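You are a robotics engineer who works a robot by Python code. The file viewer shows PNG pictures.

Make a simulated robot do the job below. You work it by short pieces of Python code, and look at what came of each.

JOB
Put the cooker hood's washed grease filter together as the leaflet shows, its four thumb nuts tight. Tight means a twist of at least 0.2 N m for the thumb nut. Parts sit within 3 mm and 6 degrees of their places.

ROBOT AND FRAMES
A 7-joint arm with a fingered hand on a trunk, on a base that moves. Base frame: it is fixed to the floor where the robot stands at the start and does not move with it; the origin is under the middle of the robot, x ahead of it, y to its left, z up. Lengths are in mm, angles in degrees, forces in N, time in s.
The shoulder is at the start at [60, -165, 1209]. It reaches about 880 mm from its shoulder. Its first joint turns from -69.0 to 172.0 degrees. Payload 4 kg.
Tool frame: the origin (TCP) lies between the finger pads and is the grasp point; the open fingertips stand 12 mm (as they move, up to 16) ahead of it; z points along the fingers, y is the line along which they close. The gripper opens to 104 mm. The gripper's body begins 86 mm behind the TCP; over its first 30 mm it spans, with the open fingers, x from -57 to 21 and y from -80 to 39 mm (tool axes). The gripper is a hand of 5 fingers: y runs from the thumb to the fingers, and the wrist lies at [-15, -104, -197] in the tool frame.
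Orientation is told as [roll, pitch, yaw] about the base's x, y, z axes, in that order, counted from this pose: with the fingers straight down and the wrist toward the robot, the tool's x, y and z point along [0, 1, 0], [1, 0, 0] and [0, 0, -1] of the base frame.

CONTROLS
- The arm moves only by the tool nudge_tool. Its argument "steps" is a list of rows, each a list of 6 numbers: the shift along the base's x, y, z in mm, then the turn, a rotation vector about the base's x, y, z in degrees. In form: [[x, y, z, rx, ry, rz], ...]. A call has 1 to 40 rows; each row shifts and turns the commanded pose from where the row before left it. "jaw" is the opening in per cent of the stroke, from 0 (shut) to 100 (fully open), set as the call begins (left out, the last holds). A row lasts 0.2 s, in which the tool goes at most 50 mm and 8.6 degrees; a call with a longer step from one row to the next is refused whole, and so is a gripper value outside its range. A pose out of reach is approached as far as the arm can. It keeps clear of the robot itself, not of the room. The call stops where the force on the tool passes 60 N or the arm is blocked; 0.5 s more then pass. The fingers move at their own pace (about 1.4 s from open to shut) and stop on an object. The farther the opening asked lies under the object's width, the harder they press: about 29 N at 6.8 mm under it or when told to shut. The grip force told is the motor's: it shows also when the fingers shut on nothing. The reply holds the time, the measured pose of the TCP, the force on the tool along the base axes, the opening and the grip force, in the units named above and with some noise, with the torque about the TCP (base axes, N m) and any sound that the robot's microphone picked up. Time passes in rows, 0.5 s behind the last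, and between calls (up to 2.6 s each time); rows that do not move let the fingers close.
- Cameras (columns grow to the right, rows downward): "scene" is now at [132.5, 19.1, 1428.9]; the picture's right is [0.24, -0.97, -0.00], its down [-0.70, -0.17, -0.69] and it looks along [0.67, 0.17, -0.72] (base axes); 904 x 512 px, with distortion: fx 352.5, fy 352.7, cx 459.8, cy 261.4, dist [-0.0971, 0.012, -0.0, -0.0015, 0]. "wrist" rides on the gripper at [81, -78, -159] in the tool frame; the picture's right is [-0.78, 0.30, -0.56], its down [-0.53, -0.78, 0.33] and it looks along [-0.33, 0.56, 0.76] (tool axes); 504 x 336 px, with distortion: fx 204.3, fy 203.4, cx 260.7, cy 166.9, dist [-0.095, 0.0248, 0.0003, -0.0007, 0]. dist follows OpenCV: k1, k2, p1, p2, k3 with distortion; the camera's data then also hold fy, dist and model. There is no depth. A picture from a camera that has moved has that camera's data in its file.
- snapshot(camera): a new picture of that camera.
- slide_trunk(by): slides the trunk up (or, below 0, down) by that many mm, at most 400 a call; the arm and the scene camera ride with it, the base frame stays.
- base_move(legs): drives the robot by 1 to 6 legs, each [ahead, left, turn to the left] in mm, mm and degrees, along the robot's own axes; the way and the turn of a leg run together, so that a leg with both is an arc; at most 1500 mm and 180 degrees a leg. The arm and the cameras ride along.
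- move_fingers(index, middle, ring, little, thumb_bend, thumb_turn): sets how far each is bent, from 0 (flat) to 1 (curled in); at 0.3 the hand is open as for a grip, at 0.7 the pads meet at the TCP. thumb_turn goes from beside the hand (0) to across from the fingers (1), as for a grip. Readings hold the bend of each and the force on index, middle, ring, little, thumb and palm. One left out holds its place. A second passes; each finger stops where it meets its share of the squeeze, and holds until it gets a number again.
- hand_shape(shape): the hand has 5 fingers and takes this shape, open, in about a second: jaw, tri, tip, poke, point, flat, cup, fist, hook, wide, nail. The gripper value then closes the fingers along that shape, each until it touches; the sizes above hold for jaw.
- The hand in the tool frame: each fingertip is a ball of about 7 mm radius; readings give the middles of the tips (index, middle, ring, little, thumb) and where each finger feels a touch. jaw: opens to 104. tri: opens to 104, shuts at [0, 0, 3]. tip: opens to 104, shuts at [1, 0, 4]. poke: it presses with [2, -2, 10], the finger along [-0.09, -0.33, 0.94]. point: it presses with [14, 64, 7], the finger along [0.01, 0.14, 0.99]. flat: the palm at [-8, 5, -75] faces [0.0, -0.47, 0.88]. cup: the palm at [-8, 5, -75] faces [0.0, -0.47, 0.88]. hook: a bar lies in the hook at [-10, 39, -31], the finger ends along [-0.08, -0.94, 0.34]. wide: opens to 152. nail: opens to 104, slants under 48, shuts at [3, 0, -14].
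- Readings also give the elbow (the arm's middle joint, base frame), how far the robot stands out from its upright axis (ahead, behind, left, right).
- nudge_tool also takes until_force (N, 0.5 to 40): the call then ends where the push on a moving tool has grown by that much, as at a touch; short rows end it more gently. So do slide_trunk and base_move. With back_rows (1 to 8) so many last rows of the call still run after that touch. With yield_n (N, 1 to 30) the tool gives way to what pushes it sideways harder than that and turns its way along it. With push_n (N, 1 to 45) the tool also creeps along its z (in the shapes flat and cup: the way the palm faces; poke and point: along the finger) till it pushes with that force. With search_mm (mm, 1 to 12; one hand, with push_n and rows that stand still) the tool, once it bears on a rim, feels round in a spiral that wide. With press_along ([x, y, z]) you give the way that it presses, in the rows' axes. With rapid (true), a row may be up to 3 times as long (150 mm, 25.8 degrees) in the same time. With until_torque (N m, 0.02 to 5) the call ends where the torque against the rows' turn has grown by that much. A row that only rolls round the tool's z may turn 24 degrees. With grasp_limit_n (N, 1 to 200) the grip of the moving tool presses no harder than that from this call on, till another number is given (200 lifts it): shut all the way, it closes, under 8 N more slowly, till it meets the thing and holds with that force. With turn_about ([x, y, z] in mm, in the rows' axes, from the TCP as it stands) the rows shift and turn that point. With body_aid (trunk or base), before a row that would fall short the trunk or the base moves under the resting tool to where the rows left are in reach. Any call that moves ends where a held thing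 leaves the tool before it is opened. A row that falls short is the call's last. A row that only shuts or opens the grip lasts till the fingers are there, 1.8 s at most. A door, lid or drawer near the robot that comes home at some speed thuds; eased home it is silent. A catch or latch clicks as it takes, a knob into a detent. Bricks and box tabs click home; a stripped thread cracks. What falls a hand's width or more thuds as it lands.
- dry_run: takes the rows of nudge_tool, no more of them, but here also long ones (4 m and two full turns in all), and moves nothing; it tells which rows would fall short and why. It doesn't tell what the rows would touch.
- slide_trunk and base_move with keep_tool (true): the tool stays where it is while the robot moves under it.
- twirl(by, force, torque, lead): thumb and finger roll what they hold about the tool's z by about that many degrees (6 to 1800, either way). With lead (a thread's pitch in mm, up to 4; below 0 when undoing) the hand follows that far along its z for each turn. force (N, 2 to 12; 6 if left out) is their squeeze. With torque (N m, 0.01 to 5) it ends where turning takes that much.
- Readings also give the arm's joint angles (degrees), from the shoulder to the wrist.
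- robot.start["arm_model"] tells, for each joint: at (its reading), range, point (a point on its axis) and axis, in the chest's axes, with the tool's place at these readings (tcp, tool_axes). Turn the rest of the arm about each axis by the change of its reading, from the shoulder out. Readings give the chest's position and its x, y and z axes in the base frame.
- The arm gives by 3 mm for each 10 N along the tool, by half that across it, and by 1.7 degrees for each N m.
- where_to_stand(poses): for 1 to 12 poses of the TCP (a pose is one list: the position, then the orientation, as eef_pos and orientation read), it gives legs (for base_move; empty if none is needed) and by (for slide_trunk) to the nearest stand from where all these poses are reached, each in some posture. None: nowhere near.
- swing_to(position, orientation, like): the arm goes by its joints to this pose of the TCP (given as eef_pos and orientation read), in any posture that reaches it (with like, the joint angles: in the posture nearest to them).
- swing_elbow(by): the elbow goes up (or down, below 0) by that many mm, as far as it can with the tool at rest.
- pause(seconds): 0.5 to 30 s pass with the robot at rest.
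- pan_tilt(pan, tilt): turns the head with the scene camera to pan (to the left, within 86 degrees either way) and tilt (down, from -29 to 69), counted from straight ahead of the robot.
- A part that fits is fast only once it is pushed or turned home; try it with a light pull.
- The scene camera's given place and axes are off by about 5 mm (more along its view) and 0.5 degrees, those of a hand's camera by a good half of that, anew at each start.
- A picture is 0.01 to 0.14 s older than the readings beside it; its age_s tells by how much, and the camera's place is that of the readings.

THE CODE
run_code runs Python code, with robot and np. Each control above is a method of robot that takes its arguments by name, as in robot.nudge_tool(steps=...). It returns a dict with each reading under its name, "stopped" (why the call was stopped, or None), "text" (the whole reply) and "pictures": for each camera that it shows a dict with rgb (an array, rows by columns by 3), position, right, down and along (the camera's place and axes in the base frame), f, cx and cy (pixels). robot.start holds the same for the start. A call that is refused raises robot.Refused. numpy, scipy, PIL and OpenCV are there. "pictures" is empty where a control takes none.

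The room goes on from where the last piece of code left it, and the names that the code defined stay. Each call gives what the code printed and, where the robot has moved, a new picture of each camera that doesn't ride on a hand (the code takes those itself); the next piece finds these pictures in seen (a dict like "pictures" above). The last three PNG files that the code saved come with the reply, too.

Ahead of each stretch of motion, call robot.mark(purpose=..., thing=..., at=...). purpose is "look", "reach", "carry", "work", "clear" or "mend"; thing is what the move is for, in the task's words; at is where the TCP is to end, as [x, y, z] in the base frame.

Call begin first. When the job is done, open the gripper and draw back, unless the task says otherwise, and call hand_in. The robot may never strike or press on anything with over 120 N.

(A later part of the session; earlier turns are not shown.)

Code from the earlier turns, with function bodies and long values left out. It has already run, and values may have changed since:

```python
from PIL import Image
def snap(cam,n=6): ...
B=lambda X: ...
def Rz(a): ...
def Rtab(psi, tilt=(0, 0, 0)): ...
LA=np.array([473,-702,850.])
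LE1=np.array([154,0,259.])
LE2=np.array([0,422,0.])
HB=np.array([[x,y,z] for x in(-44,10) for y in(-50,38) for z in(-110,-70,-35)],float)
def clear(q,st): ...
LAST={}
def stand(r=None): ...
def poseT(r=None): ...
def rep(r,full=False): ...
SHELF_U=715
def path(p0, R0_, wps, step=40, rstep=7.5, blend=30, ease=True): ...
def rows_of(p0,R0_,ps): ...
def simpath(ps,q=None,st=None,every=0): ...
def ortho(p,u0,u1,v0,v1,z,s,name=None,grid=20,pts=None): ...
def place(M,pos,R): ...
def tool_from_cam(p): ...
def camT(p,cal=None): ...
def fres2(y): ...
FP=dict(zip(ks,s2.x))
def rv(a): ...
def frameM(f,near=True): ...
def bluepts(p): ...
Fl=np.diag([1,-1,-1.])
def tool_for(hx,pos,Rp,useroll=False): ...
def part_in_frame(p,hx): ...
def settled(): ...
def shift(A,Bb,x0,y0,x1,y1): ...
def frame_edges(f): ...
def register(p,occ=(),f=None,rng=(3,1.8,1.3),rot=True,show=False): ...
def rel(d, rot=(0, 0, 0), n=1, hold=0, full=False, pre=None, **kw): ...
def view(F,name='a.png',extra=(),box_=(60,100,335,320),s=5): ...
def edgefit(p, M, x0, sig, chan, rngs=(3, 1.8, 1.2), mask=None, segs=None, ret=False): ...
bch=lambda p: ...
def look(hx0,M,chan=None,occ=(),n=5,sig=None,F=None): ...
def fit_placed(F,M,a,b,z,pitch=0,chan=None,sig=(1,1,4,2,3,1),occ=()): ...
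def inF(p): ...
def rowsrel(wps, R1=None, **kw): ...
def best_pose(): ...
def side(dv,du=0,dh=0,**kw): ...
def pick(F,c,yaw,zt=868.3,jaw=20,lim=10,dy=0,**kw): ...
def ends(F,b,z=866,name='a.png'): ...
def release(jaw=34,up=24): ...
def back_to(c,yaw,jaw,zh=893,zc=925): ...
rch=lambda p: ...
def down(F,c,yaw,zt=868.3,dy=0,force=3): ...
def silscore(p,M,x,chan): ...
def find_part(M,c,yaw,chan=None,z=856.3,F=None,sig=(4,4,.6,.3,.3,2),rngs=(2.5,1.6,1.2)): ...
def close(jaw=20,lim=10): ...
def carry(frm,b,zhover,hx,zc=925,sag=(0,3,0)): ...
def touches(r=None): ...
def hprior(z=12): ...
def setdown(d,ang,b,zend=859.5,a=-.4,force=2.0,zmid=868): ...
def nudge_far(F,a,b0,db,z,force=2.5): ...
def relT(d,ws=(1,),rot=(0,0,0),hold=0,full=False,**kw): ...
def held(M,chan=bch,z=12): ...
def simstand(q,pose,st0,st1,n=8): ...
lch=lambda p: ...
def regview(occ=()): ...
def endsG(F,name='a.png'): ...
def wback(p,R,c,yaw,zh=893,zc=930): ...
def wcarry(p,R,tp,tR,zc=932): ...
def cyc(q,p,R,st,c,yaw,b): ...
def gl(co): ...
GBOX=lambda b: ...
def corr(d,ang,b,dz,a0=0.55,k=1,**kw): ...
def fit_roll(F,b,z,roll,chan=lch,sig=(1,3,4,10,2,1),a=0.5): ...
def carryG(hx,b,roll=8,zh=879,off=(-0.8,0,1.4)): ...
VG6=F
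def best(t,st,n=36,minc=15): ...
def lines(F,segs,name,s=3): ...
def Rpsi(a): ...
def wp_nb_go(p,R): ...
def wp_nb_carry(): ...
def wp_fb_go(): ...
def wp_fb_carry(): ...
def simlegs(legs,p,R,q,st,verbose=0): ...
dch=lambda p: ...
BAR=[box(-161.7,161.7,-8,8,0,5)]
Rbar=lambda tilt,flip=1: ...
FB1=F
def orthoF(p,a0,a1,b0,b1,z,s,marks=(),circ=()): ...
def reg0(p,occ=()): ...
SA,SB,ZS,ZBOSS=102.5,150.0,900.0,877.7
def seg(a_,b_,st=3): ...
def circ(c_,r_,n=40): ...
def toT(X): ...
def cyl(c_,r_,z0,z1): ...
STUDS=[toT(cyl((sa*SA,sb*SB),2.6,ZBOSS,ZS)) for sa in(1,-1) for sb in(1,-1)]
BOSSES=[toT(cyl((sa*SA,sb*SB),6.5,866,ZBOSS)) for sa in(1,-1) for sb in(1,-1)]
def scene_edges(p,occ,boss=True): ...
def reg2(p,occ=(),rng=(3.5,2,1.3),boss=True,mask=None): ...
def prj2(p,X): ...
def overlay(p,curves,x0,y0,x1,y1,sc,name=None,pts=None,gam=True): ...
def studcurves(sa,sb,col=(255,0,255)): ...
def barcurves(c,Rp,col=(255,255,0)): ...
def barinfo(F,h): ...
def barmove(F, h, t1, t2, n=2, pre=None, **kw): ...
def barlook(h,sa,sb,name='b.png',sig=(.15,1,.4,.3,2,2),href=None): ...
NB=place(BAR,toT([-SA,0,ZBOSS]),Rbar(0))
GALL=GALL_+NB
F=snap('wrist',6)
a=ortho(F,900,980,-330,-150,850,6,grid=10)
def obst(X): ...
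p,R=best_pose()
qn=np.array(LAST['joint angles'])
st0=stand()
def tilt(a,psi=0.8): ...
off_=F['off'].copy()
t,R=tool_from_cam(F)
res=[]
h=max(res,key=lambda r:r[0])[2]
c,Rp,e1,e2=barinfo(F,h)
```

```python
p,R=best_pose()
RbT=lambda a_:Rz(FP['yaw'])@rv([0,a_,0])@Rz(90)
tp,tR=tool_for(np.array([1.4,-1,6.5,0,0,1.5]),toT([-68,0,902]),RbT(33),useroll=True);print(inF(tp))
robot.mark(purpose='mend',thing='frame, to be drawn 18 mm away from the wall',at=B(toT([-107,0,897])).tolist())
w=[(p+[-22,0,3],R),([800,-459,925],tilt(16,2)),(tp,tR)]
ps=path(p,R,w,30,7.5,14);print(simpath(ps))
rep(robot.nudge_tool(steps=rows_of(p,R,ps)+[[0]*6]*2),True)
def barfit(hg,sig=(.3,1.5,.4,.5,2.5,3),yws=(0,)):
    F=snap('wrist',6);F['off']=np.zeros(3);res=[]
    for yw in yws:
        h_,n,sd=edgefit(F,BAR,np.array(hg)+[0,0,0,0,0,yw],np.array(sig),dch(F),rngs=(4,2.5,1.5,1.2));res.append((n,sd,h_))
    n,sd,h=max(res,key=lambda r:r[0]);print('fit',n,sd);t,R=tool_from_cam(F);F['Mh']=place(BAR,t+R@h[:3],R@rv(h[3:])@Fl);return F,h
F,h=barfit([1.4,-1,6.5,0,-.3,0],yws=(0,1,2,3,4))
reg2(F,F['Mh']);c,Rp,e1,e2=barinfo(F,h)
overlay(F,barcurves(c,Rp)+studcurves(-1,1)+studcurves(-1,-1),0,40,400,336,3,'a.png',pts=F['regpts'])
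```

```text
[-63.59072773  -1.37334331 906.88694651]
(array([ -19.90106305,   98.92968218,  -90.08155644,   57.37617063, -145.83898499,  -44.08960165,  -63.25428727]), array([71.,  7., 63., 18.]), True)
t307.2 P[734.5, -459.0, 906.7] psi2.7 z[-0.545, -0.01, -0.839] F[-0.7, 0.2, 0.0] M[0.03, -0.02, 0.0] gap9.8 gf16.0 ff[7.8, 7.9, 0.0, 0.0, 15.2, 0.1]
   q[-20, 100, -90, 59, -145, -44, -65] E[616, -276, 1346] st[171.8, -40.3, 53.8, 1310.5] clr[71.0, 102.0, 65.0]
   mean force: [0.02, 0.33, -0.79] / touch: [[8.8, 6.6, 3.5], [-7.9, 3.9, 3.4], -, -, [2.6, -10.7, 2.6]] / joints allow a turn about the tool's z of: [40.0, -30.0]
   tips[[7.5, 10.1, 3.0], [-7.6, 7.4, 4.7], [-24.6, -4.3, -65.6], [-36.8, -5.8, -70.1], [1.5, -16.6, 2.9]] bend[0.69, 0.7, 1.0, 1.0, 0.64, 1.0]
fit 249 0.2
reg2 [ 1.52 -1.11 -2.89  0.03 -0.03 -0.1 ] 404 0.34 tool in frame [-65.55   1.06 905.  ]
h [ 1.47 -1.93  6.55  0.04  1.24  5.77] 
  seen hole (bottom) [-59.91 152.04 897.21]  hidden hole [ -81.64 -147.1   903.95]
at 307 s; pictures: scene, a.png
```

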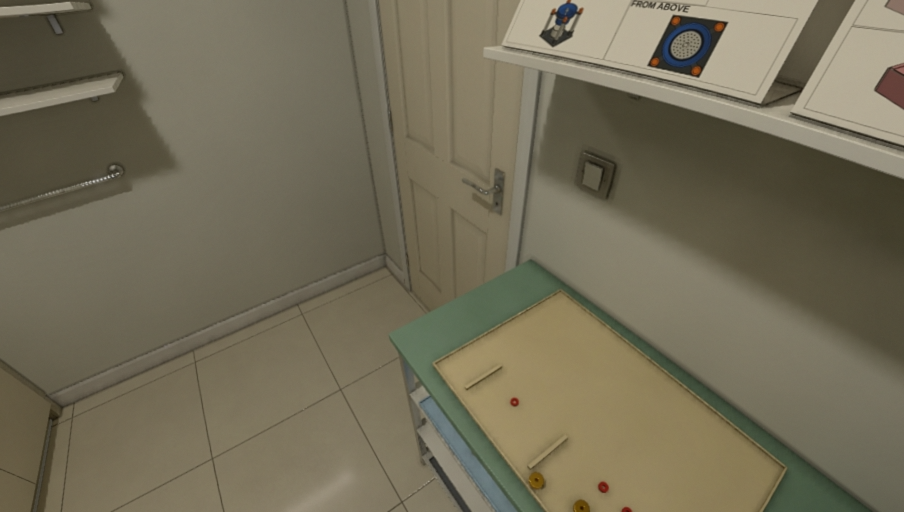

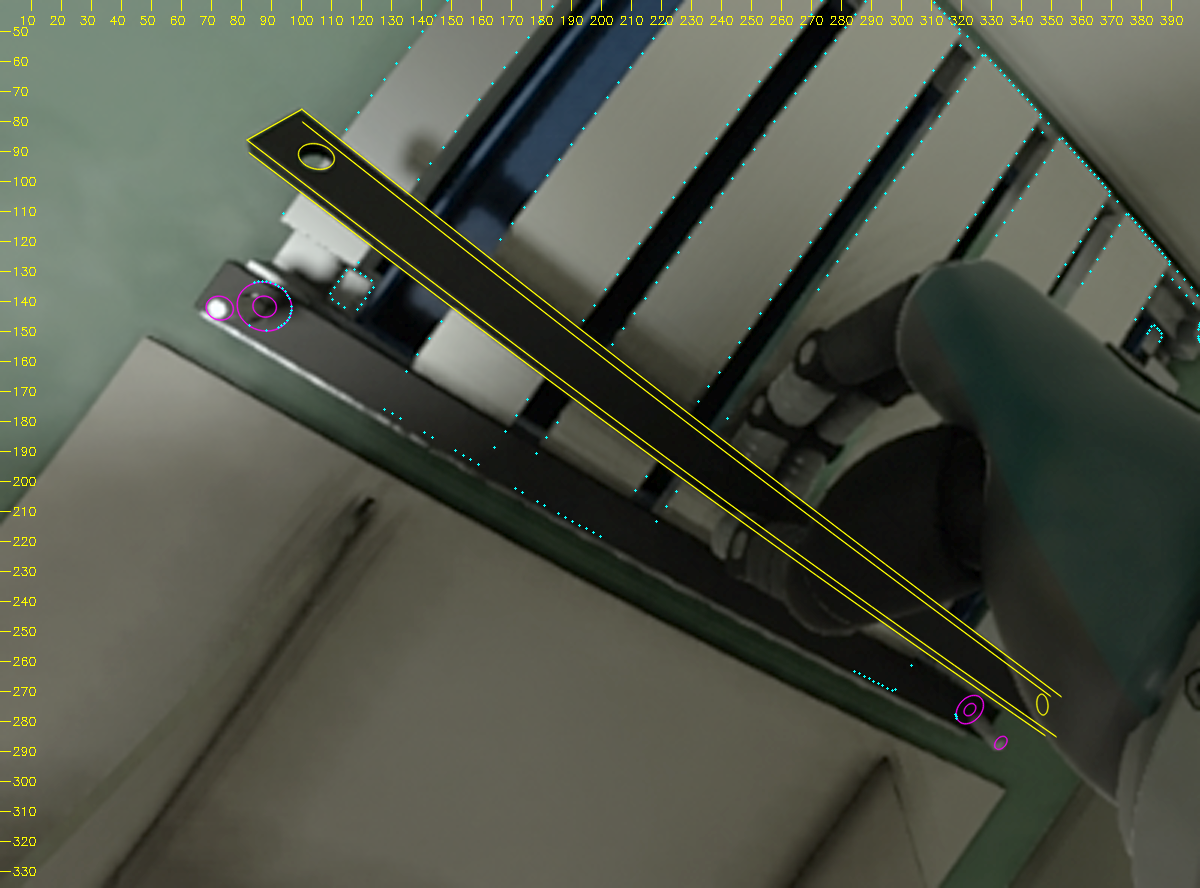

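```python
barmove(F,h,(-84.5,SB,890),(-84.5,-SB,890),n=3,until_force=3)
F,h=barfit(h)
reg2(F,F['Mh']+NB,boss=False);c,Rp,e1,e2=barinfo(F,h)
overlay(F,barcurves(c,Rp)+studcurves(-1,1)+studcurves(-1,-1),0,40,400,336,3,'a.png',pts=F['regpts'])
```

```text
move [-13.64  -2.19 -10.61] [ 1.29 -0.    4.15]
t308.3 P[720.6, -461.6, 897.1] psi7.8 z[-0.544, -0.025, -0.839] F[-0.6, 0.4, -1.1] M[0.01, 0.01, -0.01] gap10.4 gf15.7 ff[8.4, 6.7, 0.0, 0.1, 14.7, 0.0]
   q[-20, 98, -92, 58, -141, -45, -72] E[615, -279, 1338] st[171.7, -40.4, 53.8, 1310.5] clr[57.0, 112.0, 73.0]
   touch: [[9.0, 5.4, 2.9], [-7.4, 2.4, 2.9], -, -, [2.6, -10.5, 3.1]] / joints allow a turn about the tool's z of: [50.0, -30.0]
fit 201 0.51
reg2 [ 0.17 -0.49 -1.07  0.02  0.   -0.17] 343 0.2 tool in frame [-78.29  -1.65 894.27]
h [ 1.43 -1.1   6.61  0.11  0.65  8.12] 
  seen hole (bottom) [-78.21 149.42 885.28]  hidden hole [ -87.68 -150.31  893.51]
at 308 s; pictures: scene, a.png
```

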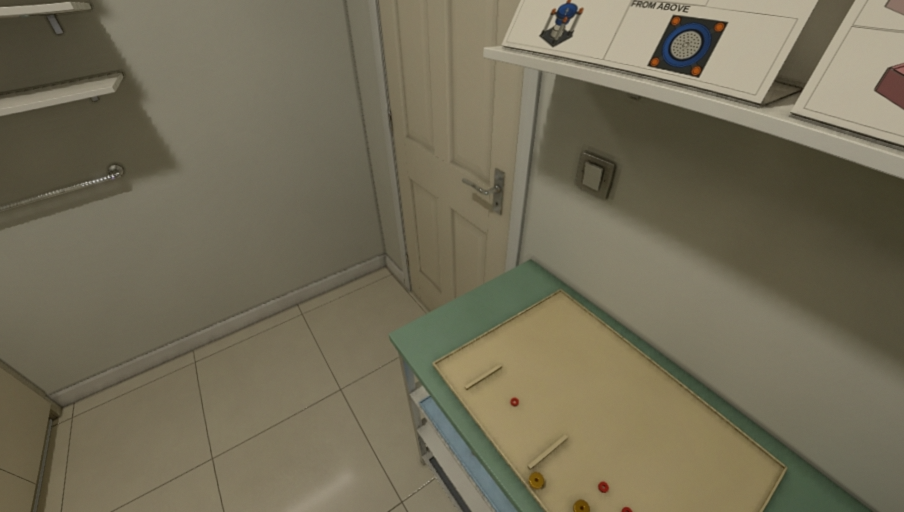

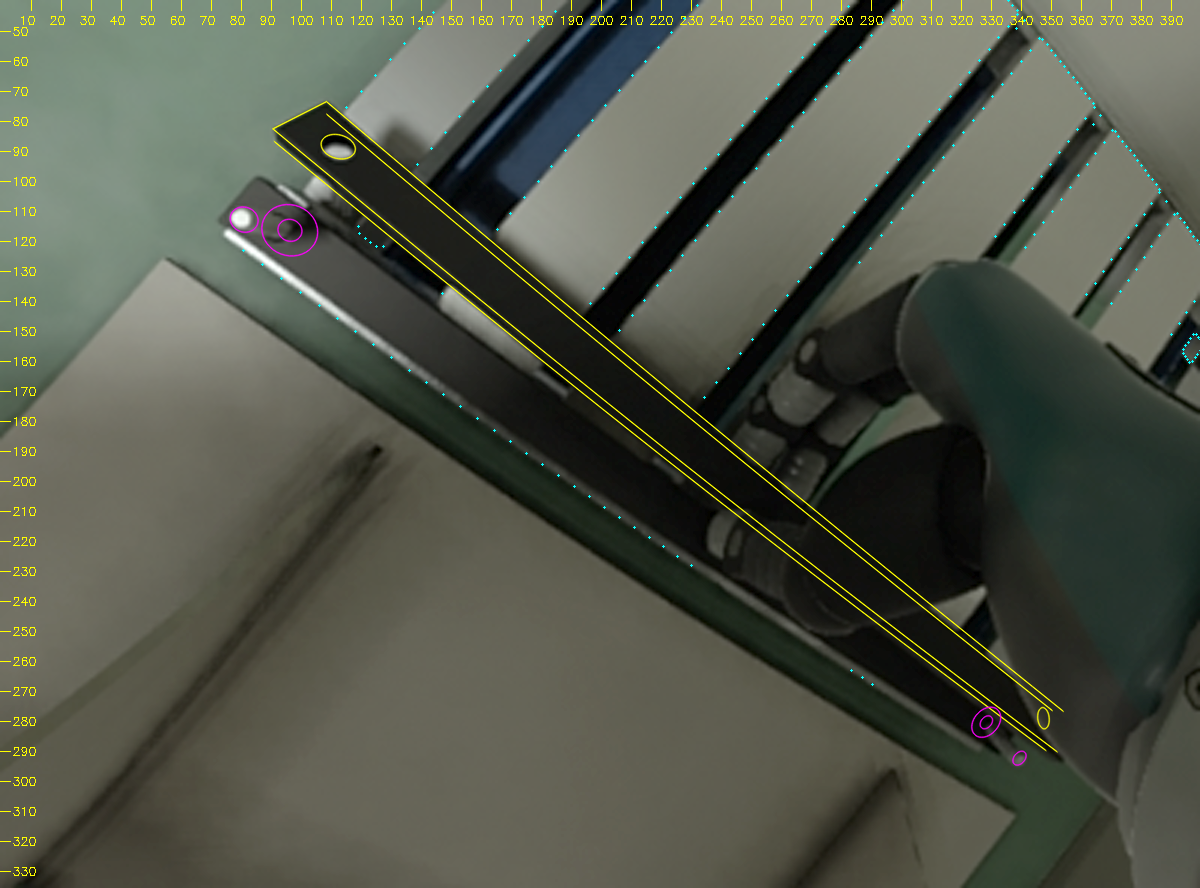

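```python
Rf=Rz(FP['yaw'])
rows=[np.r_[B(Rf@np.array(x[:3],float)),B(Rf@np.array(x[3:],float))].tolist() for x in ([-2,1,0,1.6,0,1.0],[-3,.5,0,0,0,0],[-3,0,0,0,0,0],[-3,0,0,0,0,0],[-2,0,0,0,0,0],[-2,0,0,0,0,0],[0]*6,[0]*6)]
rep(robot.nudge_tool(steps=rows,until_force=10),True)
F,h=barfit(h,yws=(-3,-2,-1,0,1))
reg2(F,F['Mh']+NB,boss=False);c,Rp,e1,e2=barinfo(F,h);print(inF(tool_from_cam({**F,'off':0})[0]).round(1))
overlay(F,barcurves(c,Rp)+studcurves(-1,1)+studcurves(-1,-1),0,40,400,336,3,'a.png',pts=F['regpts'])
```

```text
t310.1 P[709.9, -460.6, 896.1] psi9.6 z[-0.539, -0.02, -0.842] F[6.0, -2.2, -0.2] M[-0.07, -0.02, 0.02] gap10.6 gf15.6 ff[10.1, 10.0, 0.1, 0.0, 13.6, 0.0]
   q[-19, 99, -95, 61, -136, -46, -77] E[616, -278, 1343] st[173.5, -40.8, 53.8, 1310.4] clr[49.0, 121.0, 69.0]
   mean force: [6.36, -0.07, -0.87] / touch: [[8.8, 6.7, 3.1], [-7.5, 5.2, 2.9], -, -, [2.3, -9.7, 3.0]] / joints allow a turn about the tool's z of: [50.0, -30.0]
   tips[[8.7, 11.3, 4.0], [-8.1, 8.2, 2.8], [-24.6, -4.3, -65.6], [-36.8, -5.8, -70.1], [3.4, -14.8, 2.8]] bend[0.67, 0.69, 1.0, 1.0, 0.64, 1.0]
fit 167 0.35
reg2 [ 0.02 -1.18 -1.26  0.02  0.01 -0.12] 365 0.28 tool in frame [-88.85  -0.73 894.73]
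h [1.44 0.55 6.67 0.25 0.46 7.06] 
  seen hole (bottom) [-92.87 150.71 889.25]  hidden hole [ -91.44 -149.28  888.56]
[-88.8   0.2 896. ]
at 310 s; pictures: scene, a.png
```

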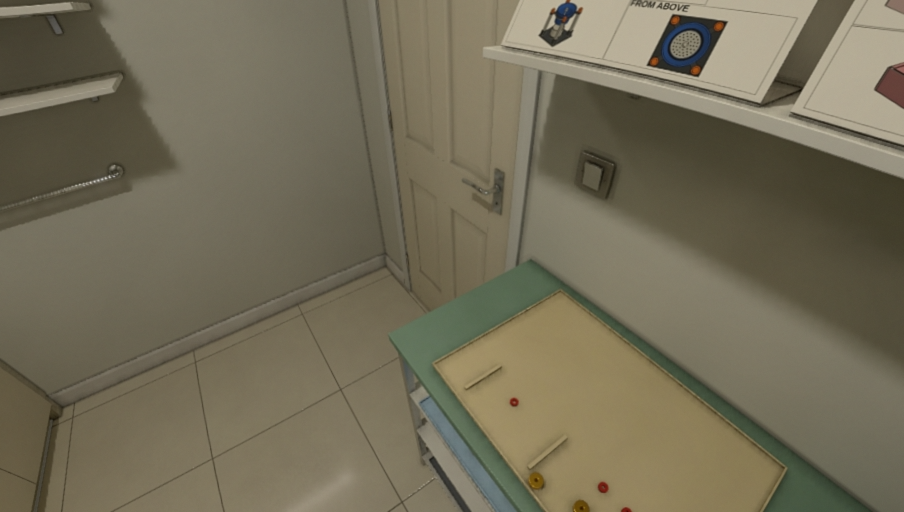

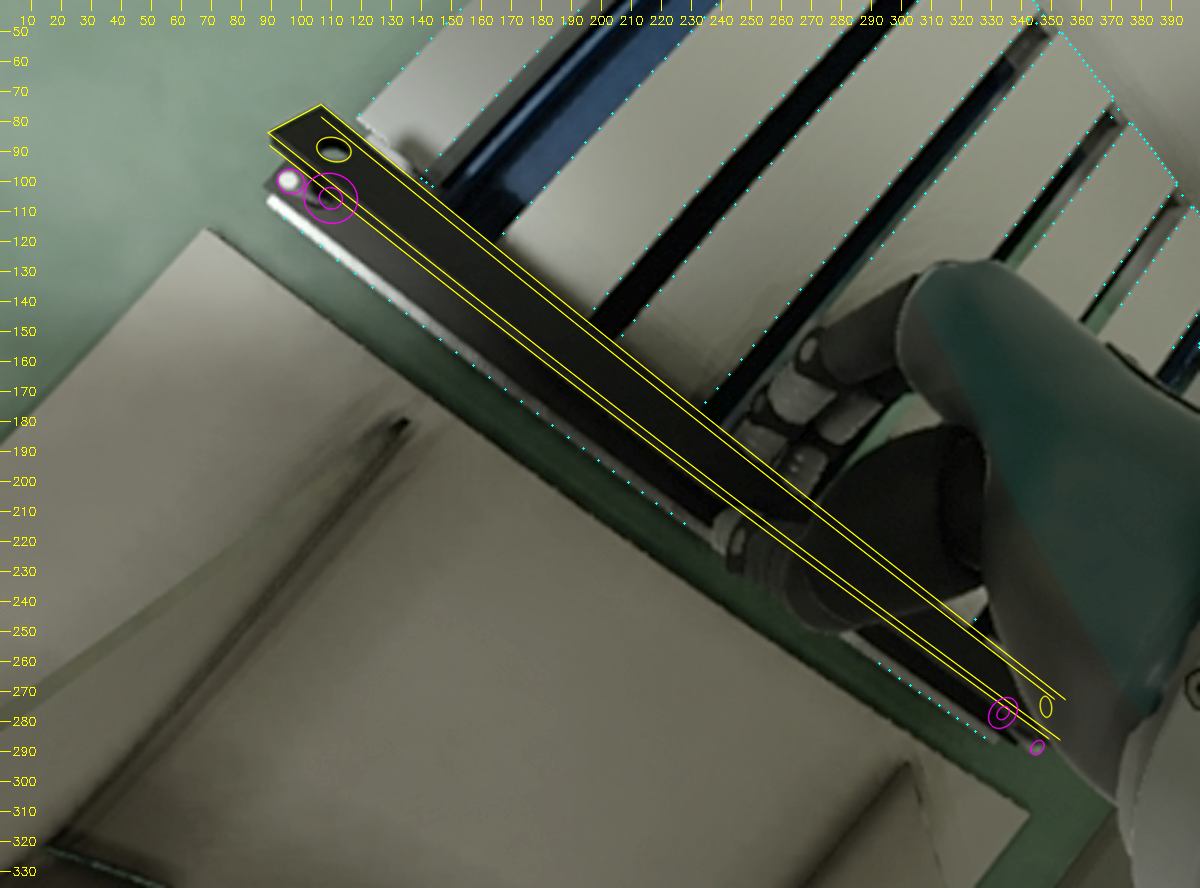

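```python
zt=poseT()[1][:,2];rr=Rf.T@zt*1.25
rows=[np.r_[B(Rf@np.array([-1.8,0,0])),B(Rf@rr)].tolist()]*4+[np.r_[B(Rf@np.array([-1.5,0,0])),0,0,0].tolist()]+[[0]*6]*2
rep(robot.nudge_tool(steps=rows,until_force=8.5,grasp_limit_n=22),True)
F,h=barfit(h,yws=(-6,-5,-4,-3,-2,-1,0))
reg2(F,F['Mh']+NB,boss=False,rng=(5,3.5,2,1.3));c,Rp,e1,e2=barinfo(F,h);print(inF(tool_from_cam({**F,'off':0})[0]).round(1))
overlay(F,barcurves(c,Rp)+studcurves(-1,1)+studcurves(-1,-1),0,40,400,336,3,'a.png',pts=F['regpts'])
```

```text
t311.8 P[701.3, -460.1, 897.6] psi3.8 z[-0.537, -0.015, -0.843] F[9.2, 0.4, -2.8] M[-0.06, -0.03, -0.02] gap9.7 gf21.7 ff[14.6, 14.1, 0.0, 0.0, 19.6, 0.1]
   q[-19, 101, -94, 66, -135, -41, -76] E[615, -274, 1356] st[173.8, -39.8, 53.8, 1311.2] clr[43.0, 133.0, 59.0]
   mean force: [8.9, 1.01, -2.65] / touch: [[10.4, 7.0, 2.7], [-6.3, 6.3, 2.9], -, -, [3.2, -9.1, 3.6]] / joints allow a turn about the tool's z of: [50.0, -40.0]
   tips[[9.9, 11.0, 3.4], [-6.0, 10.2, 3.0], [-24.6, -4.3, -65.6], [-36.8, -5.8, -70.1], [2.9, -14.1, 3.8]] bend[0.67, 0.68, 1.0, 1.0, 0.64, 1.0]
fit 166 0.29
reg2 [ 3.97 -1.54  0.77 -0.04 -0.07  0.51] 378 0.39 tool in frame [-93.19  -1.15 897.09]
h [1.38 3.02 6.51 0.17 1.25 2.67] 
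  seen hole (bottom) [-93.64 150.32 892.08]  hidden hole [ -94.78 -149.65  887.93]
[-97.2   1.5 896.5]
at 312 s; pictures: scene, a.png
```

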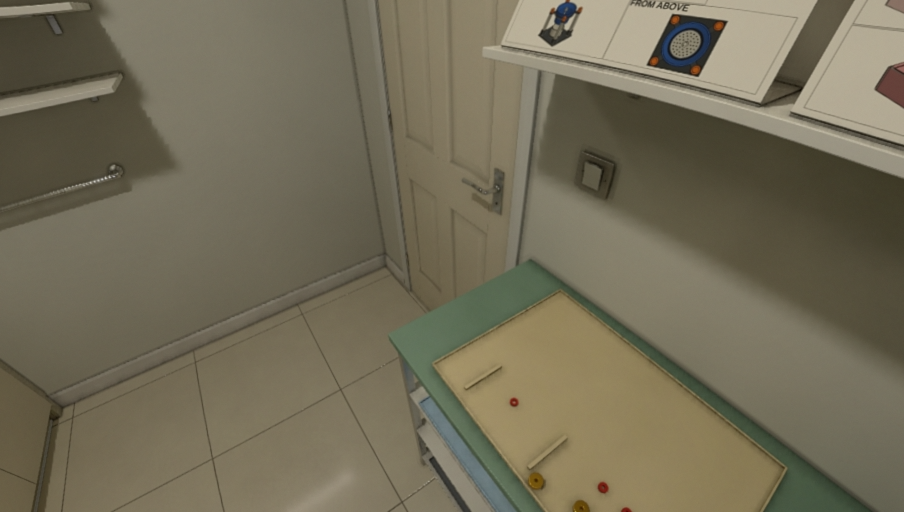

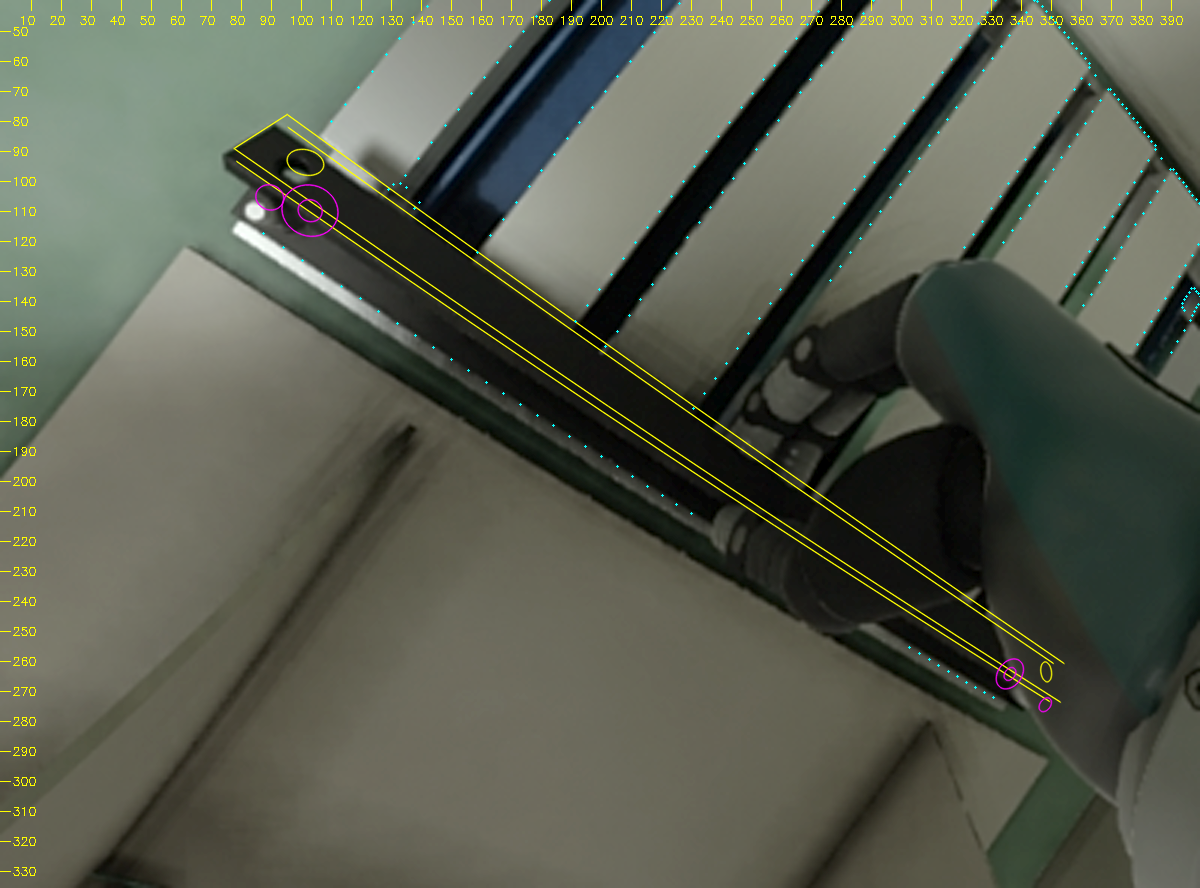

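```python
FP0=dict(FP)
def setFP(da,db,dyaw):
    global STUDS,BOSSES,GALL,NB,FBAR
    c_=np.array([FP0['uc'],FP0['vc']])+Rz(FP0['yaw'])[:2,:2]@[da,db];FP['uc'],FP['vc']=c_;FP['yaw']=FP0['yaw']+dyaw
    STUDS=[toT(cyl((sa*SA,sb*SB),2.6,ZBOSS,ZS)) for sa in(1,-1) for sb in(1,-1)]
    BOSSES=[toT(cyl((sa*SA,sb*SB),6.5,866,ZBOSS)) for sa in(1,-1) for sb in(1,-1)]
    GALL=GBOX(92)+GBOX(46)+GBOX(0)+GBOX(-46)+GBOX(-92)
    NB=place(BAR,toT([-SA,0,ZBOSS]),Rbar(0));FBAR=place(BAR,toT([SA,0,ZBOSS]),Rbar(0))
for da,db,dy in ((-7,0,0),(-8,1,-.5),(-9,1,-.5)):
    setFP(da,db,dy);reg2(F,F['Mh']+NB,boss=False)
setFP(-8,1,-.5);reg2(F,F['Mh']+NB,boss=False)
overlay(F,studcurves(-1,1)+studcurves(-1,-1)+studcurves(1,-1)+studcurves(1,1),0,0,480,336,3,'a.png',pts=F['regpts'])
```

```text
reg2 [ 0.16 -1.81 -1.13 -0.03  0.    0.11] 363 0.3 tool in frame [-90.08  -0.48 895.34]
reg2 [-0.7  -1.09 -1.12 -0.02  0.01 -0.34] 356 0.31 tool in frame [-90.02  -0.58 895.36]
reg2 [-1.68 -1.09 -1.12 -0.02  0.01 -0.33] 357 0.31 tool in frame [-90.    -0.59 895.37]
reg2 [-0.7  -1.09 -1.12 -0.02  0.01 -0.34] 356 0.31 tool in frame [-90.02  -0.58 895.36]
at 312 s; pictures: a.png
```

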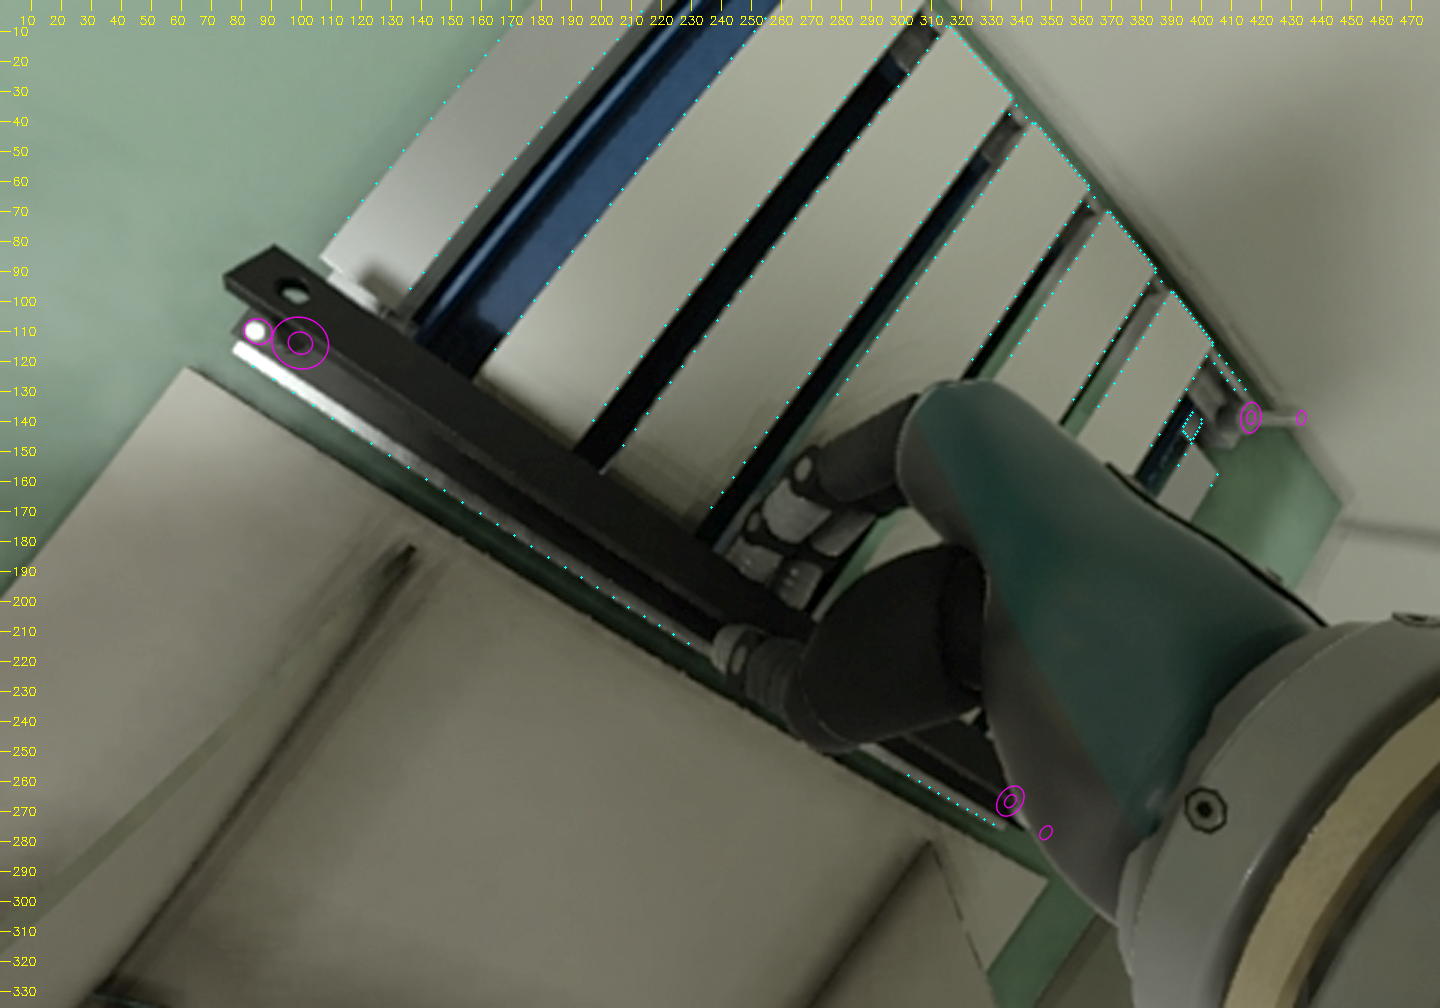

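```python
rr=Rf.T@poseT()[1][:,2]*.5
rows=[np.r_[B(Rf@np.array([-2.5,0,0])),B(Rf@rr)].tolist()]*4
rep(robot.nudge_tool(steps=rows+[[0]*6],until_force=5),True)
F,h=barfit([1.5,-.5,6.5,0,.5,0],yws=(-2,-1,0,1,2))
for da,db,dy in ((-17,.5,-.2),(-16,1,-.5)):
    setFP(da,db,dy);reg2(F,F['Mh']+NB,boss=False,rng=(5,3.5,2,1.3))
c,Rp,e1,e2=barinfo(F,h)
overlay(F,barcurves(c,Rp)+studcurves(-1,1)+studcurves(-1,-1)+studcurves(1,-1)+studcurves(1,1),0,0,480,336,3,'a.png',pts=F['regpts'])
```

```text
t313.3 P[691.9, -461.4, 896.5] psi1.4 z[-0.542, -0.013, -0.841] F[-0.3, 0.1, 2.5] M[-0.05, -0.0, 0.07] gap7.2 gf22.0 ff[10.8, 14.9, 0.1, 0.0, 22.0, 0.0]
   q[-19, 102, -95, 69, -134, -39, -76] E[614, -272, 1358] st[170.8, -40.4, 53.7, 1310.0] clr[33.0, 147.0, 61.0]
   STOP stopped in row 5: the force on the tool changed by as much as was asked; the commanded pose now lies on the row's line, as far along as the tool got
   touch: [[9.1, 6.9, 2.6], [-7.8, 5.0, 3.6], -, -, [2.8, -10.3, 4.3]] / joints allow a turn about the tool's z of: [50.0, -50.0] / stopped in row 5: the force on the tool changed by as much as was asked; the commanded pose now lies on the row's line, as far along as the tool got
   tips[[8.8, 9.5, 2.3], [-7.7, 7.2, 2.6], [-24.6, -4.3, -65.6], [-36.4, -5.7, -69.5], [3.6, -12.6, 2.8]] bend[0.69, 0.7, 1.0, 1.0, 0.65, 1.0]
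fit 131 0.46
reg2 [-1.5  -1.69 -2.87  0.02  0.05 -0.75] 331 0.43 tool in frame [-93.26  -1.62 894.84]
reg2 [-3.42 -1.07 -1.68 -0.01  0.03 -0.52] 359 0.3 tool in frame [-96.1   -2.44 896.  ]
h [ 1.52 -3.09  6.62  0.02 -2.85  2.02] 
  seen hole (bottom) [-103.75  148.73  883.1 ]  hidden hole [-100.86 -150.72  901.09]
at 313 s; pictures: scene, a.png
```

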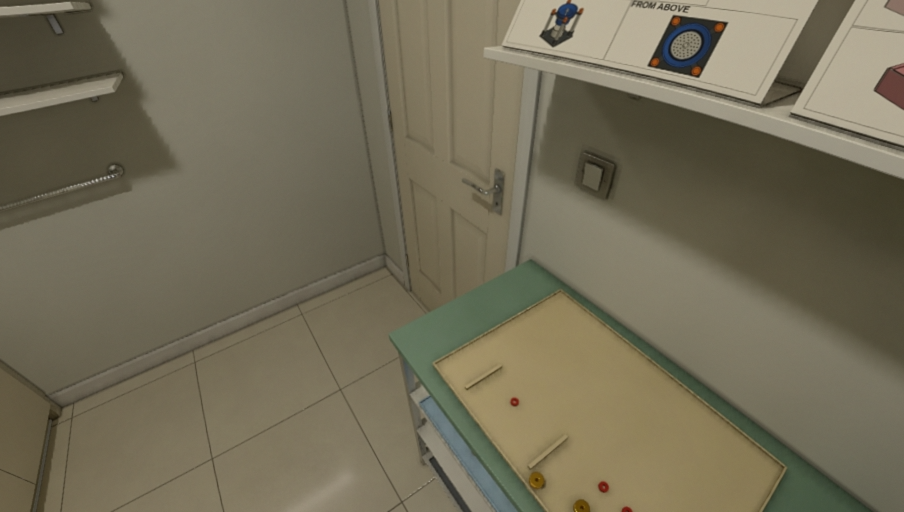

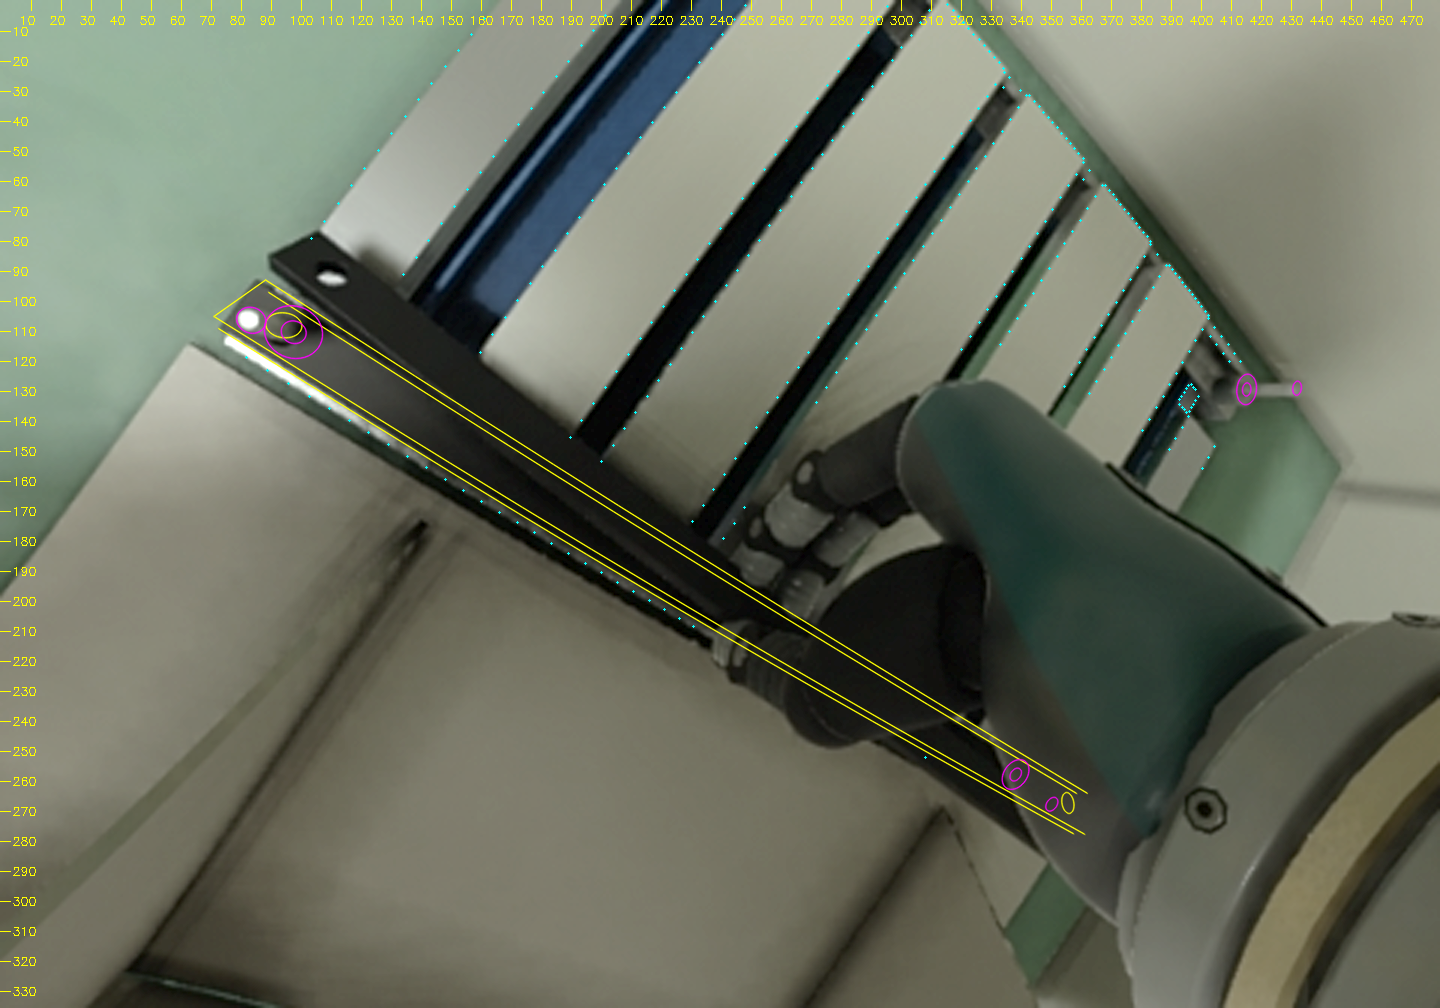

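```python
setFP(-12.6,.5,-.1)
def barfit2(F,x0=1.5,z0=6.5):
    off_=F.get('off',0);F['off']=np.zeros(3);res=[]
    for yw in (0,2,4,6,8,10):
        for pt in (-3,0,3):
            h_,n,sd=edgefit(F,BAR,np.array([x0,-1.5,z0,0,pt,yw]),np.array([.3,1.5,.4,.5,3,3]),dch(F),rngs=(4,2.5,1.5,1.2));res.append((n/(sd+.15),n,sd,h_))
    _,n,sd,h=max(res,key=lambda r:r[0]);print('fit',n,sd);t,R=tool_from_cam(F);F['Mh']=place(BAR,t+R@h[:3],R@rv(h[3:])@Fl);F['off']=off_;return h
h=barfit2(F);reg2(F,F['Mh']+NB,boss=False);c,Rp,e1,e2=barinfo(F,h)
overlay(F,barcurves(c,Rp)+studcurves(-1,1)+studcurves(-1,-1),40,60,380,336,4,'a.png')
```

```text
fit 175 0.31
reg2 [-0.22 -1.41 -1.64 -0.02  0.02 -0.18] 354 0.29 tool in frame [-96.21  -2.31 896.03]
h [ 1.51 -0.51  6.47  0.04 -0.07  7.3 ] 
  seen hole (bottom) [-85.91 148.12 880.51]  hidden hole [-114.39 -149.8   901.22]
at 313 s; pictures: a.png
```

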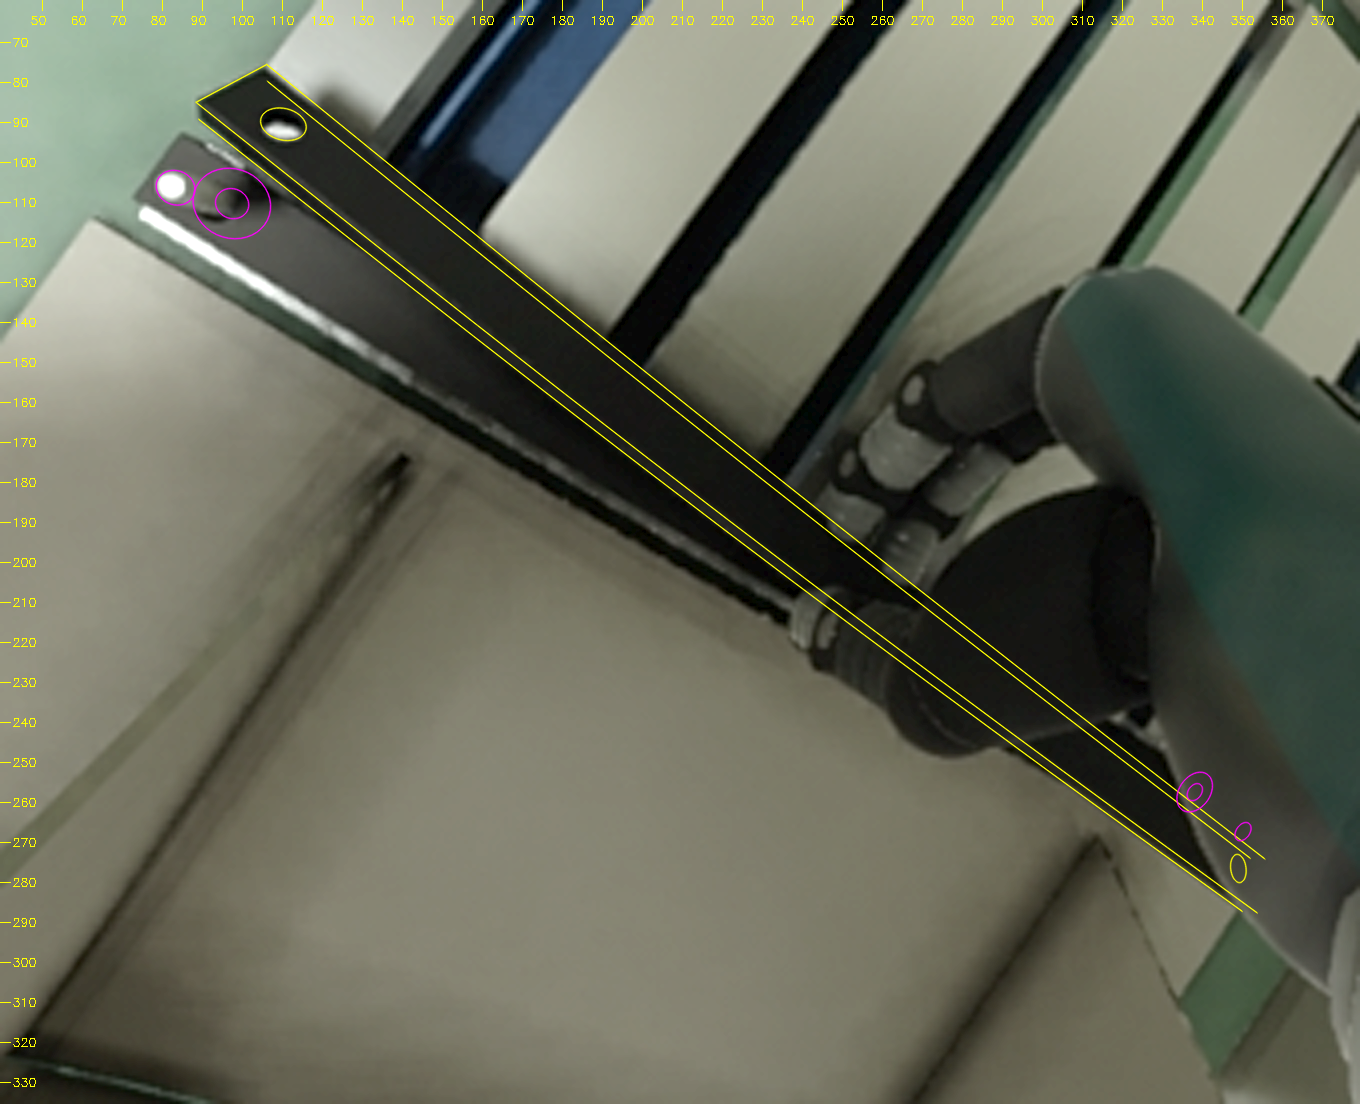

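```python
p,R=best_pose()
robot.mark(purpose='carry',thing='second black bar',at=B(toT([SA,0,890])).tolist())
w=[(p+[1,0,18],R),(p+[40,0,26],tilt(26,3)),(toT([72,0,908]),Rtab(4))]
ps=path(p,R,w,26,7.5,5);print([(inF(a_).round().tolist()) for a_,_ in ps]);print(simpath(ps))
rep(robot.nudge_tool(steps=rows_of(p,R,ps)),True)
F=snap('wrist',6);h=barfit2(F);reg2(F,F['Mh']+NB);c,Rp,e1,e2=barinfo(F,h)
rep(robot.nudge_tool(steps=[[0]*6]*2,jaw=12,grasp_limit_n=200),True)
F=snap('wrist',6);h=barfit2(F);reg2(F,F['Mh']+NB);c,Rp,e1,e2=barinfo(F,h)
overlay(F,barcurves(c,Rp)+studcurves(1,1)+studcurves(1,-1),40,40,380,336,4,'a.png')
```

```text
[[-95.0, -2.0, 908.0], [-78.0, -2.0, 918.0], [-55.0, -2.0, 923.0], [-31.0, -2.0, 920.0], [-8.0, -1.0, 917.0], [16.0, -1.0, 915.0], [40.0, -1.0, 912.0], [64.0, -0.0, 909.0], [72.0, 0.0, 908.0]]
(array([  -3.86213864,   95.37807738, -101.37974032,   53.74961854, -100.39280025,  -37.02387094, -103.03571746]), array([37., 29., 54., 29.]), True)
t316.3 P[857.6, -457.1, 907.3] psi4.1 z[-0.002, 0.003, -1.0] F[-0.2, -0.4, 0.0] M[0.01, -0.01, 0.08] gap8.0 gf22.1 ff[10.9, 9.4, 0.0, 0.1, 20.5, 0.1]
   q[-6, 96, -100, 54, -99, -38, -104] E[609, -288, 1326] st[171.9, -40.0, 53.8, 1310.0] clr[56.0, 30.0, 85.0]
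   touch: [[8.6, 6.6, 4.1], [-12.3, 3.2, 2.0], -, -, [4.9, -9.8, 4.0]] / joints allow a turn about the tool's z of: [100.0, -30.0]
   tips[[7.6, 9.5, 3.8], [-11.5, 6.5, 2.2], [-24.6, -4.3, -65.6], [-36.4, -5.7, -69.5], [5.1, -12.7, 2.4]] bend[0.68, 0.71, 1.0, 1.0, 0.65, 0.99]
fit 284 0.22
reg2 [-0.43  0.46 -1.1   0.04  0.01 -0.05] 266 0.29 tool in frame [ 70.32   0.23 906.66]
h [ 1.6  -0.69  6.49  0.14 -1.21 11.14] 
  seen hole (bottom) [ 89.93 150.39 897.44]  hidden hole [  49.11 -146.77  902.91]
t317.6 P[857.7, -457.3, 907.5] psi4.1 z[-0.002, 0.003, -1.0] F[0.1, 0.5, 0.2] M[-0.0, -0.02, -0.01] gap13.6 gf0.0 ff[0.0, 0.1, 0.1, 0.0, 0.0, 0.0]
   q[-6, 96, -100, 54, -99, -38, -104] E[609, -288, 1326] st[171.9, -40.0, 53.8, 1310.0] clr[57.0, 29.0, 85.0]
   mean force: [-0.11, -0.09, -0.43] / joints allow a turn about the tool's z of: [100.0, -30.0]
   tips[[8.6, 12.2, 4.4], [-9.9, 12.2, 3.7], [-24.9, -5.7, -59.4], [-36.0, -7.6, -65.4], [1.4, -14.1, 2.9]] bend[0.65, 0.67, 0.98, 0.98, 0.65, 1.0]
fit 83 0.54
reg2 [-0.16  0.52 -1.05  0.03  0.   -0.01] 275 0.29 tool in frame [ 70.85   0.09 906.83]
h [ 1.5  -2.35  6.56  0.01 -1.21  5.45] 
  seen hole (bottom) [ 73.99 151.34 897.52]  hidden hole [  62.81 -148.4   903.03]
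at 318 s; pictures: scene, a.png
```

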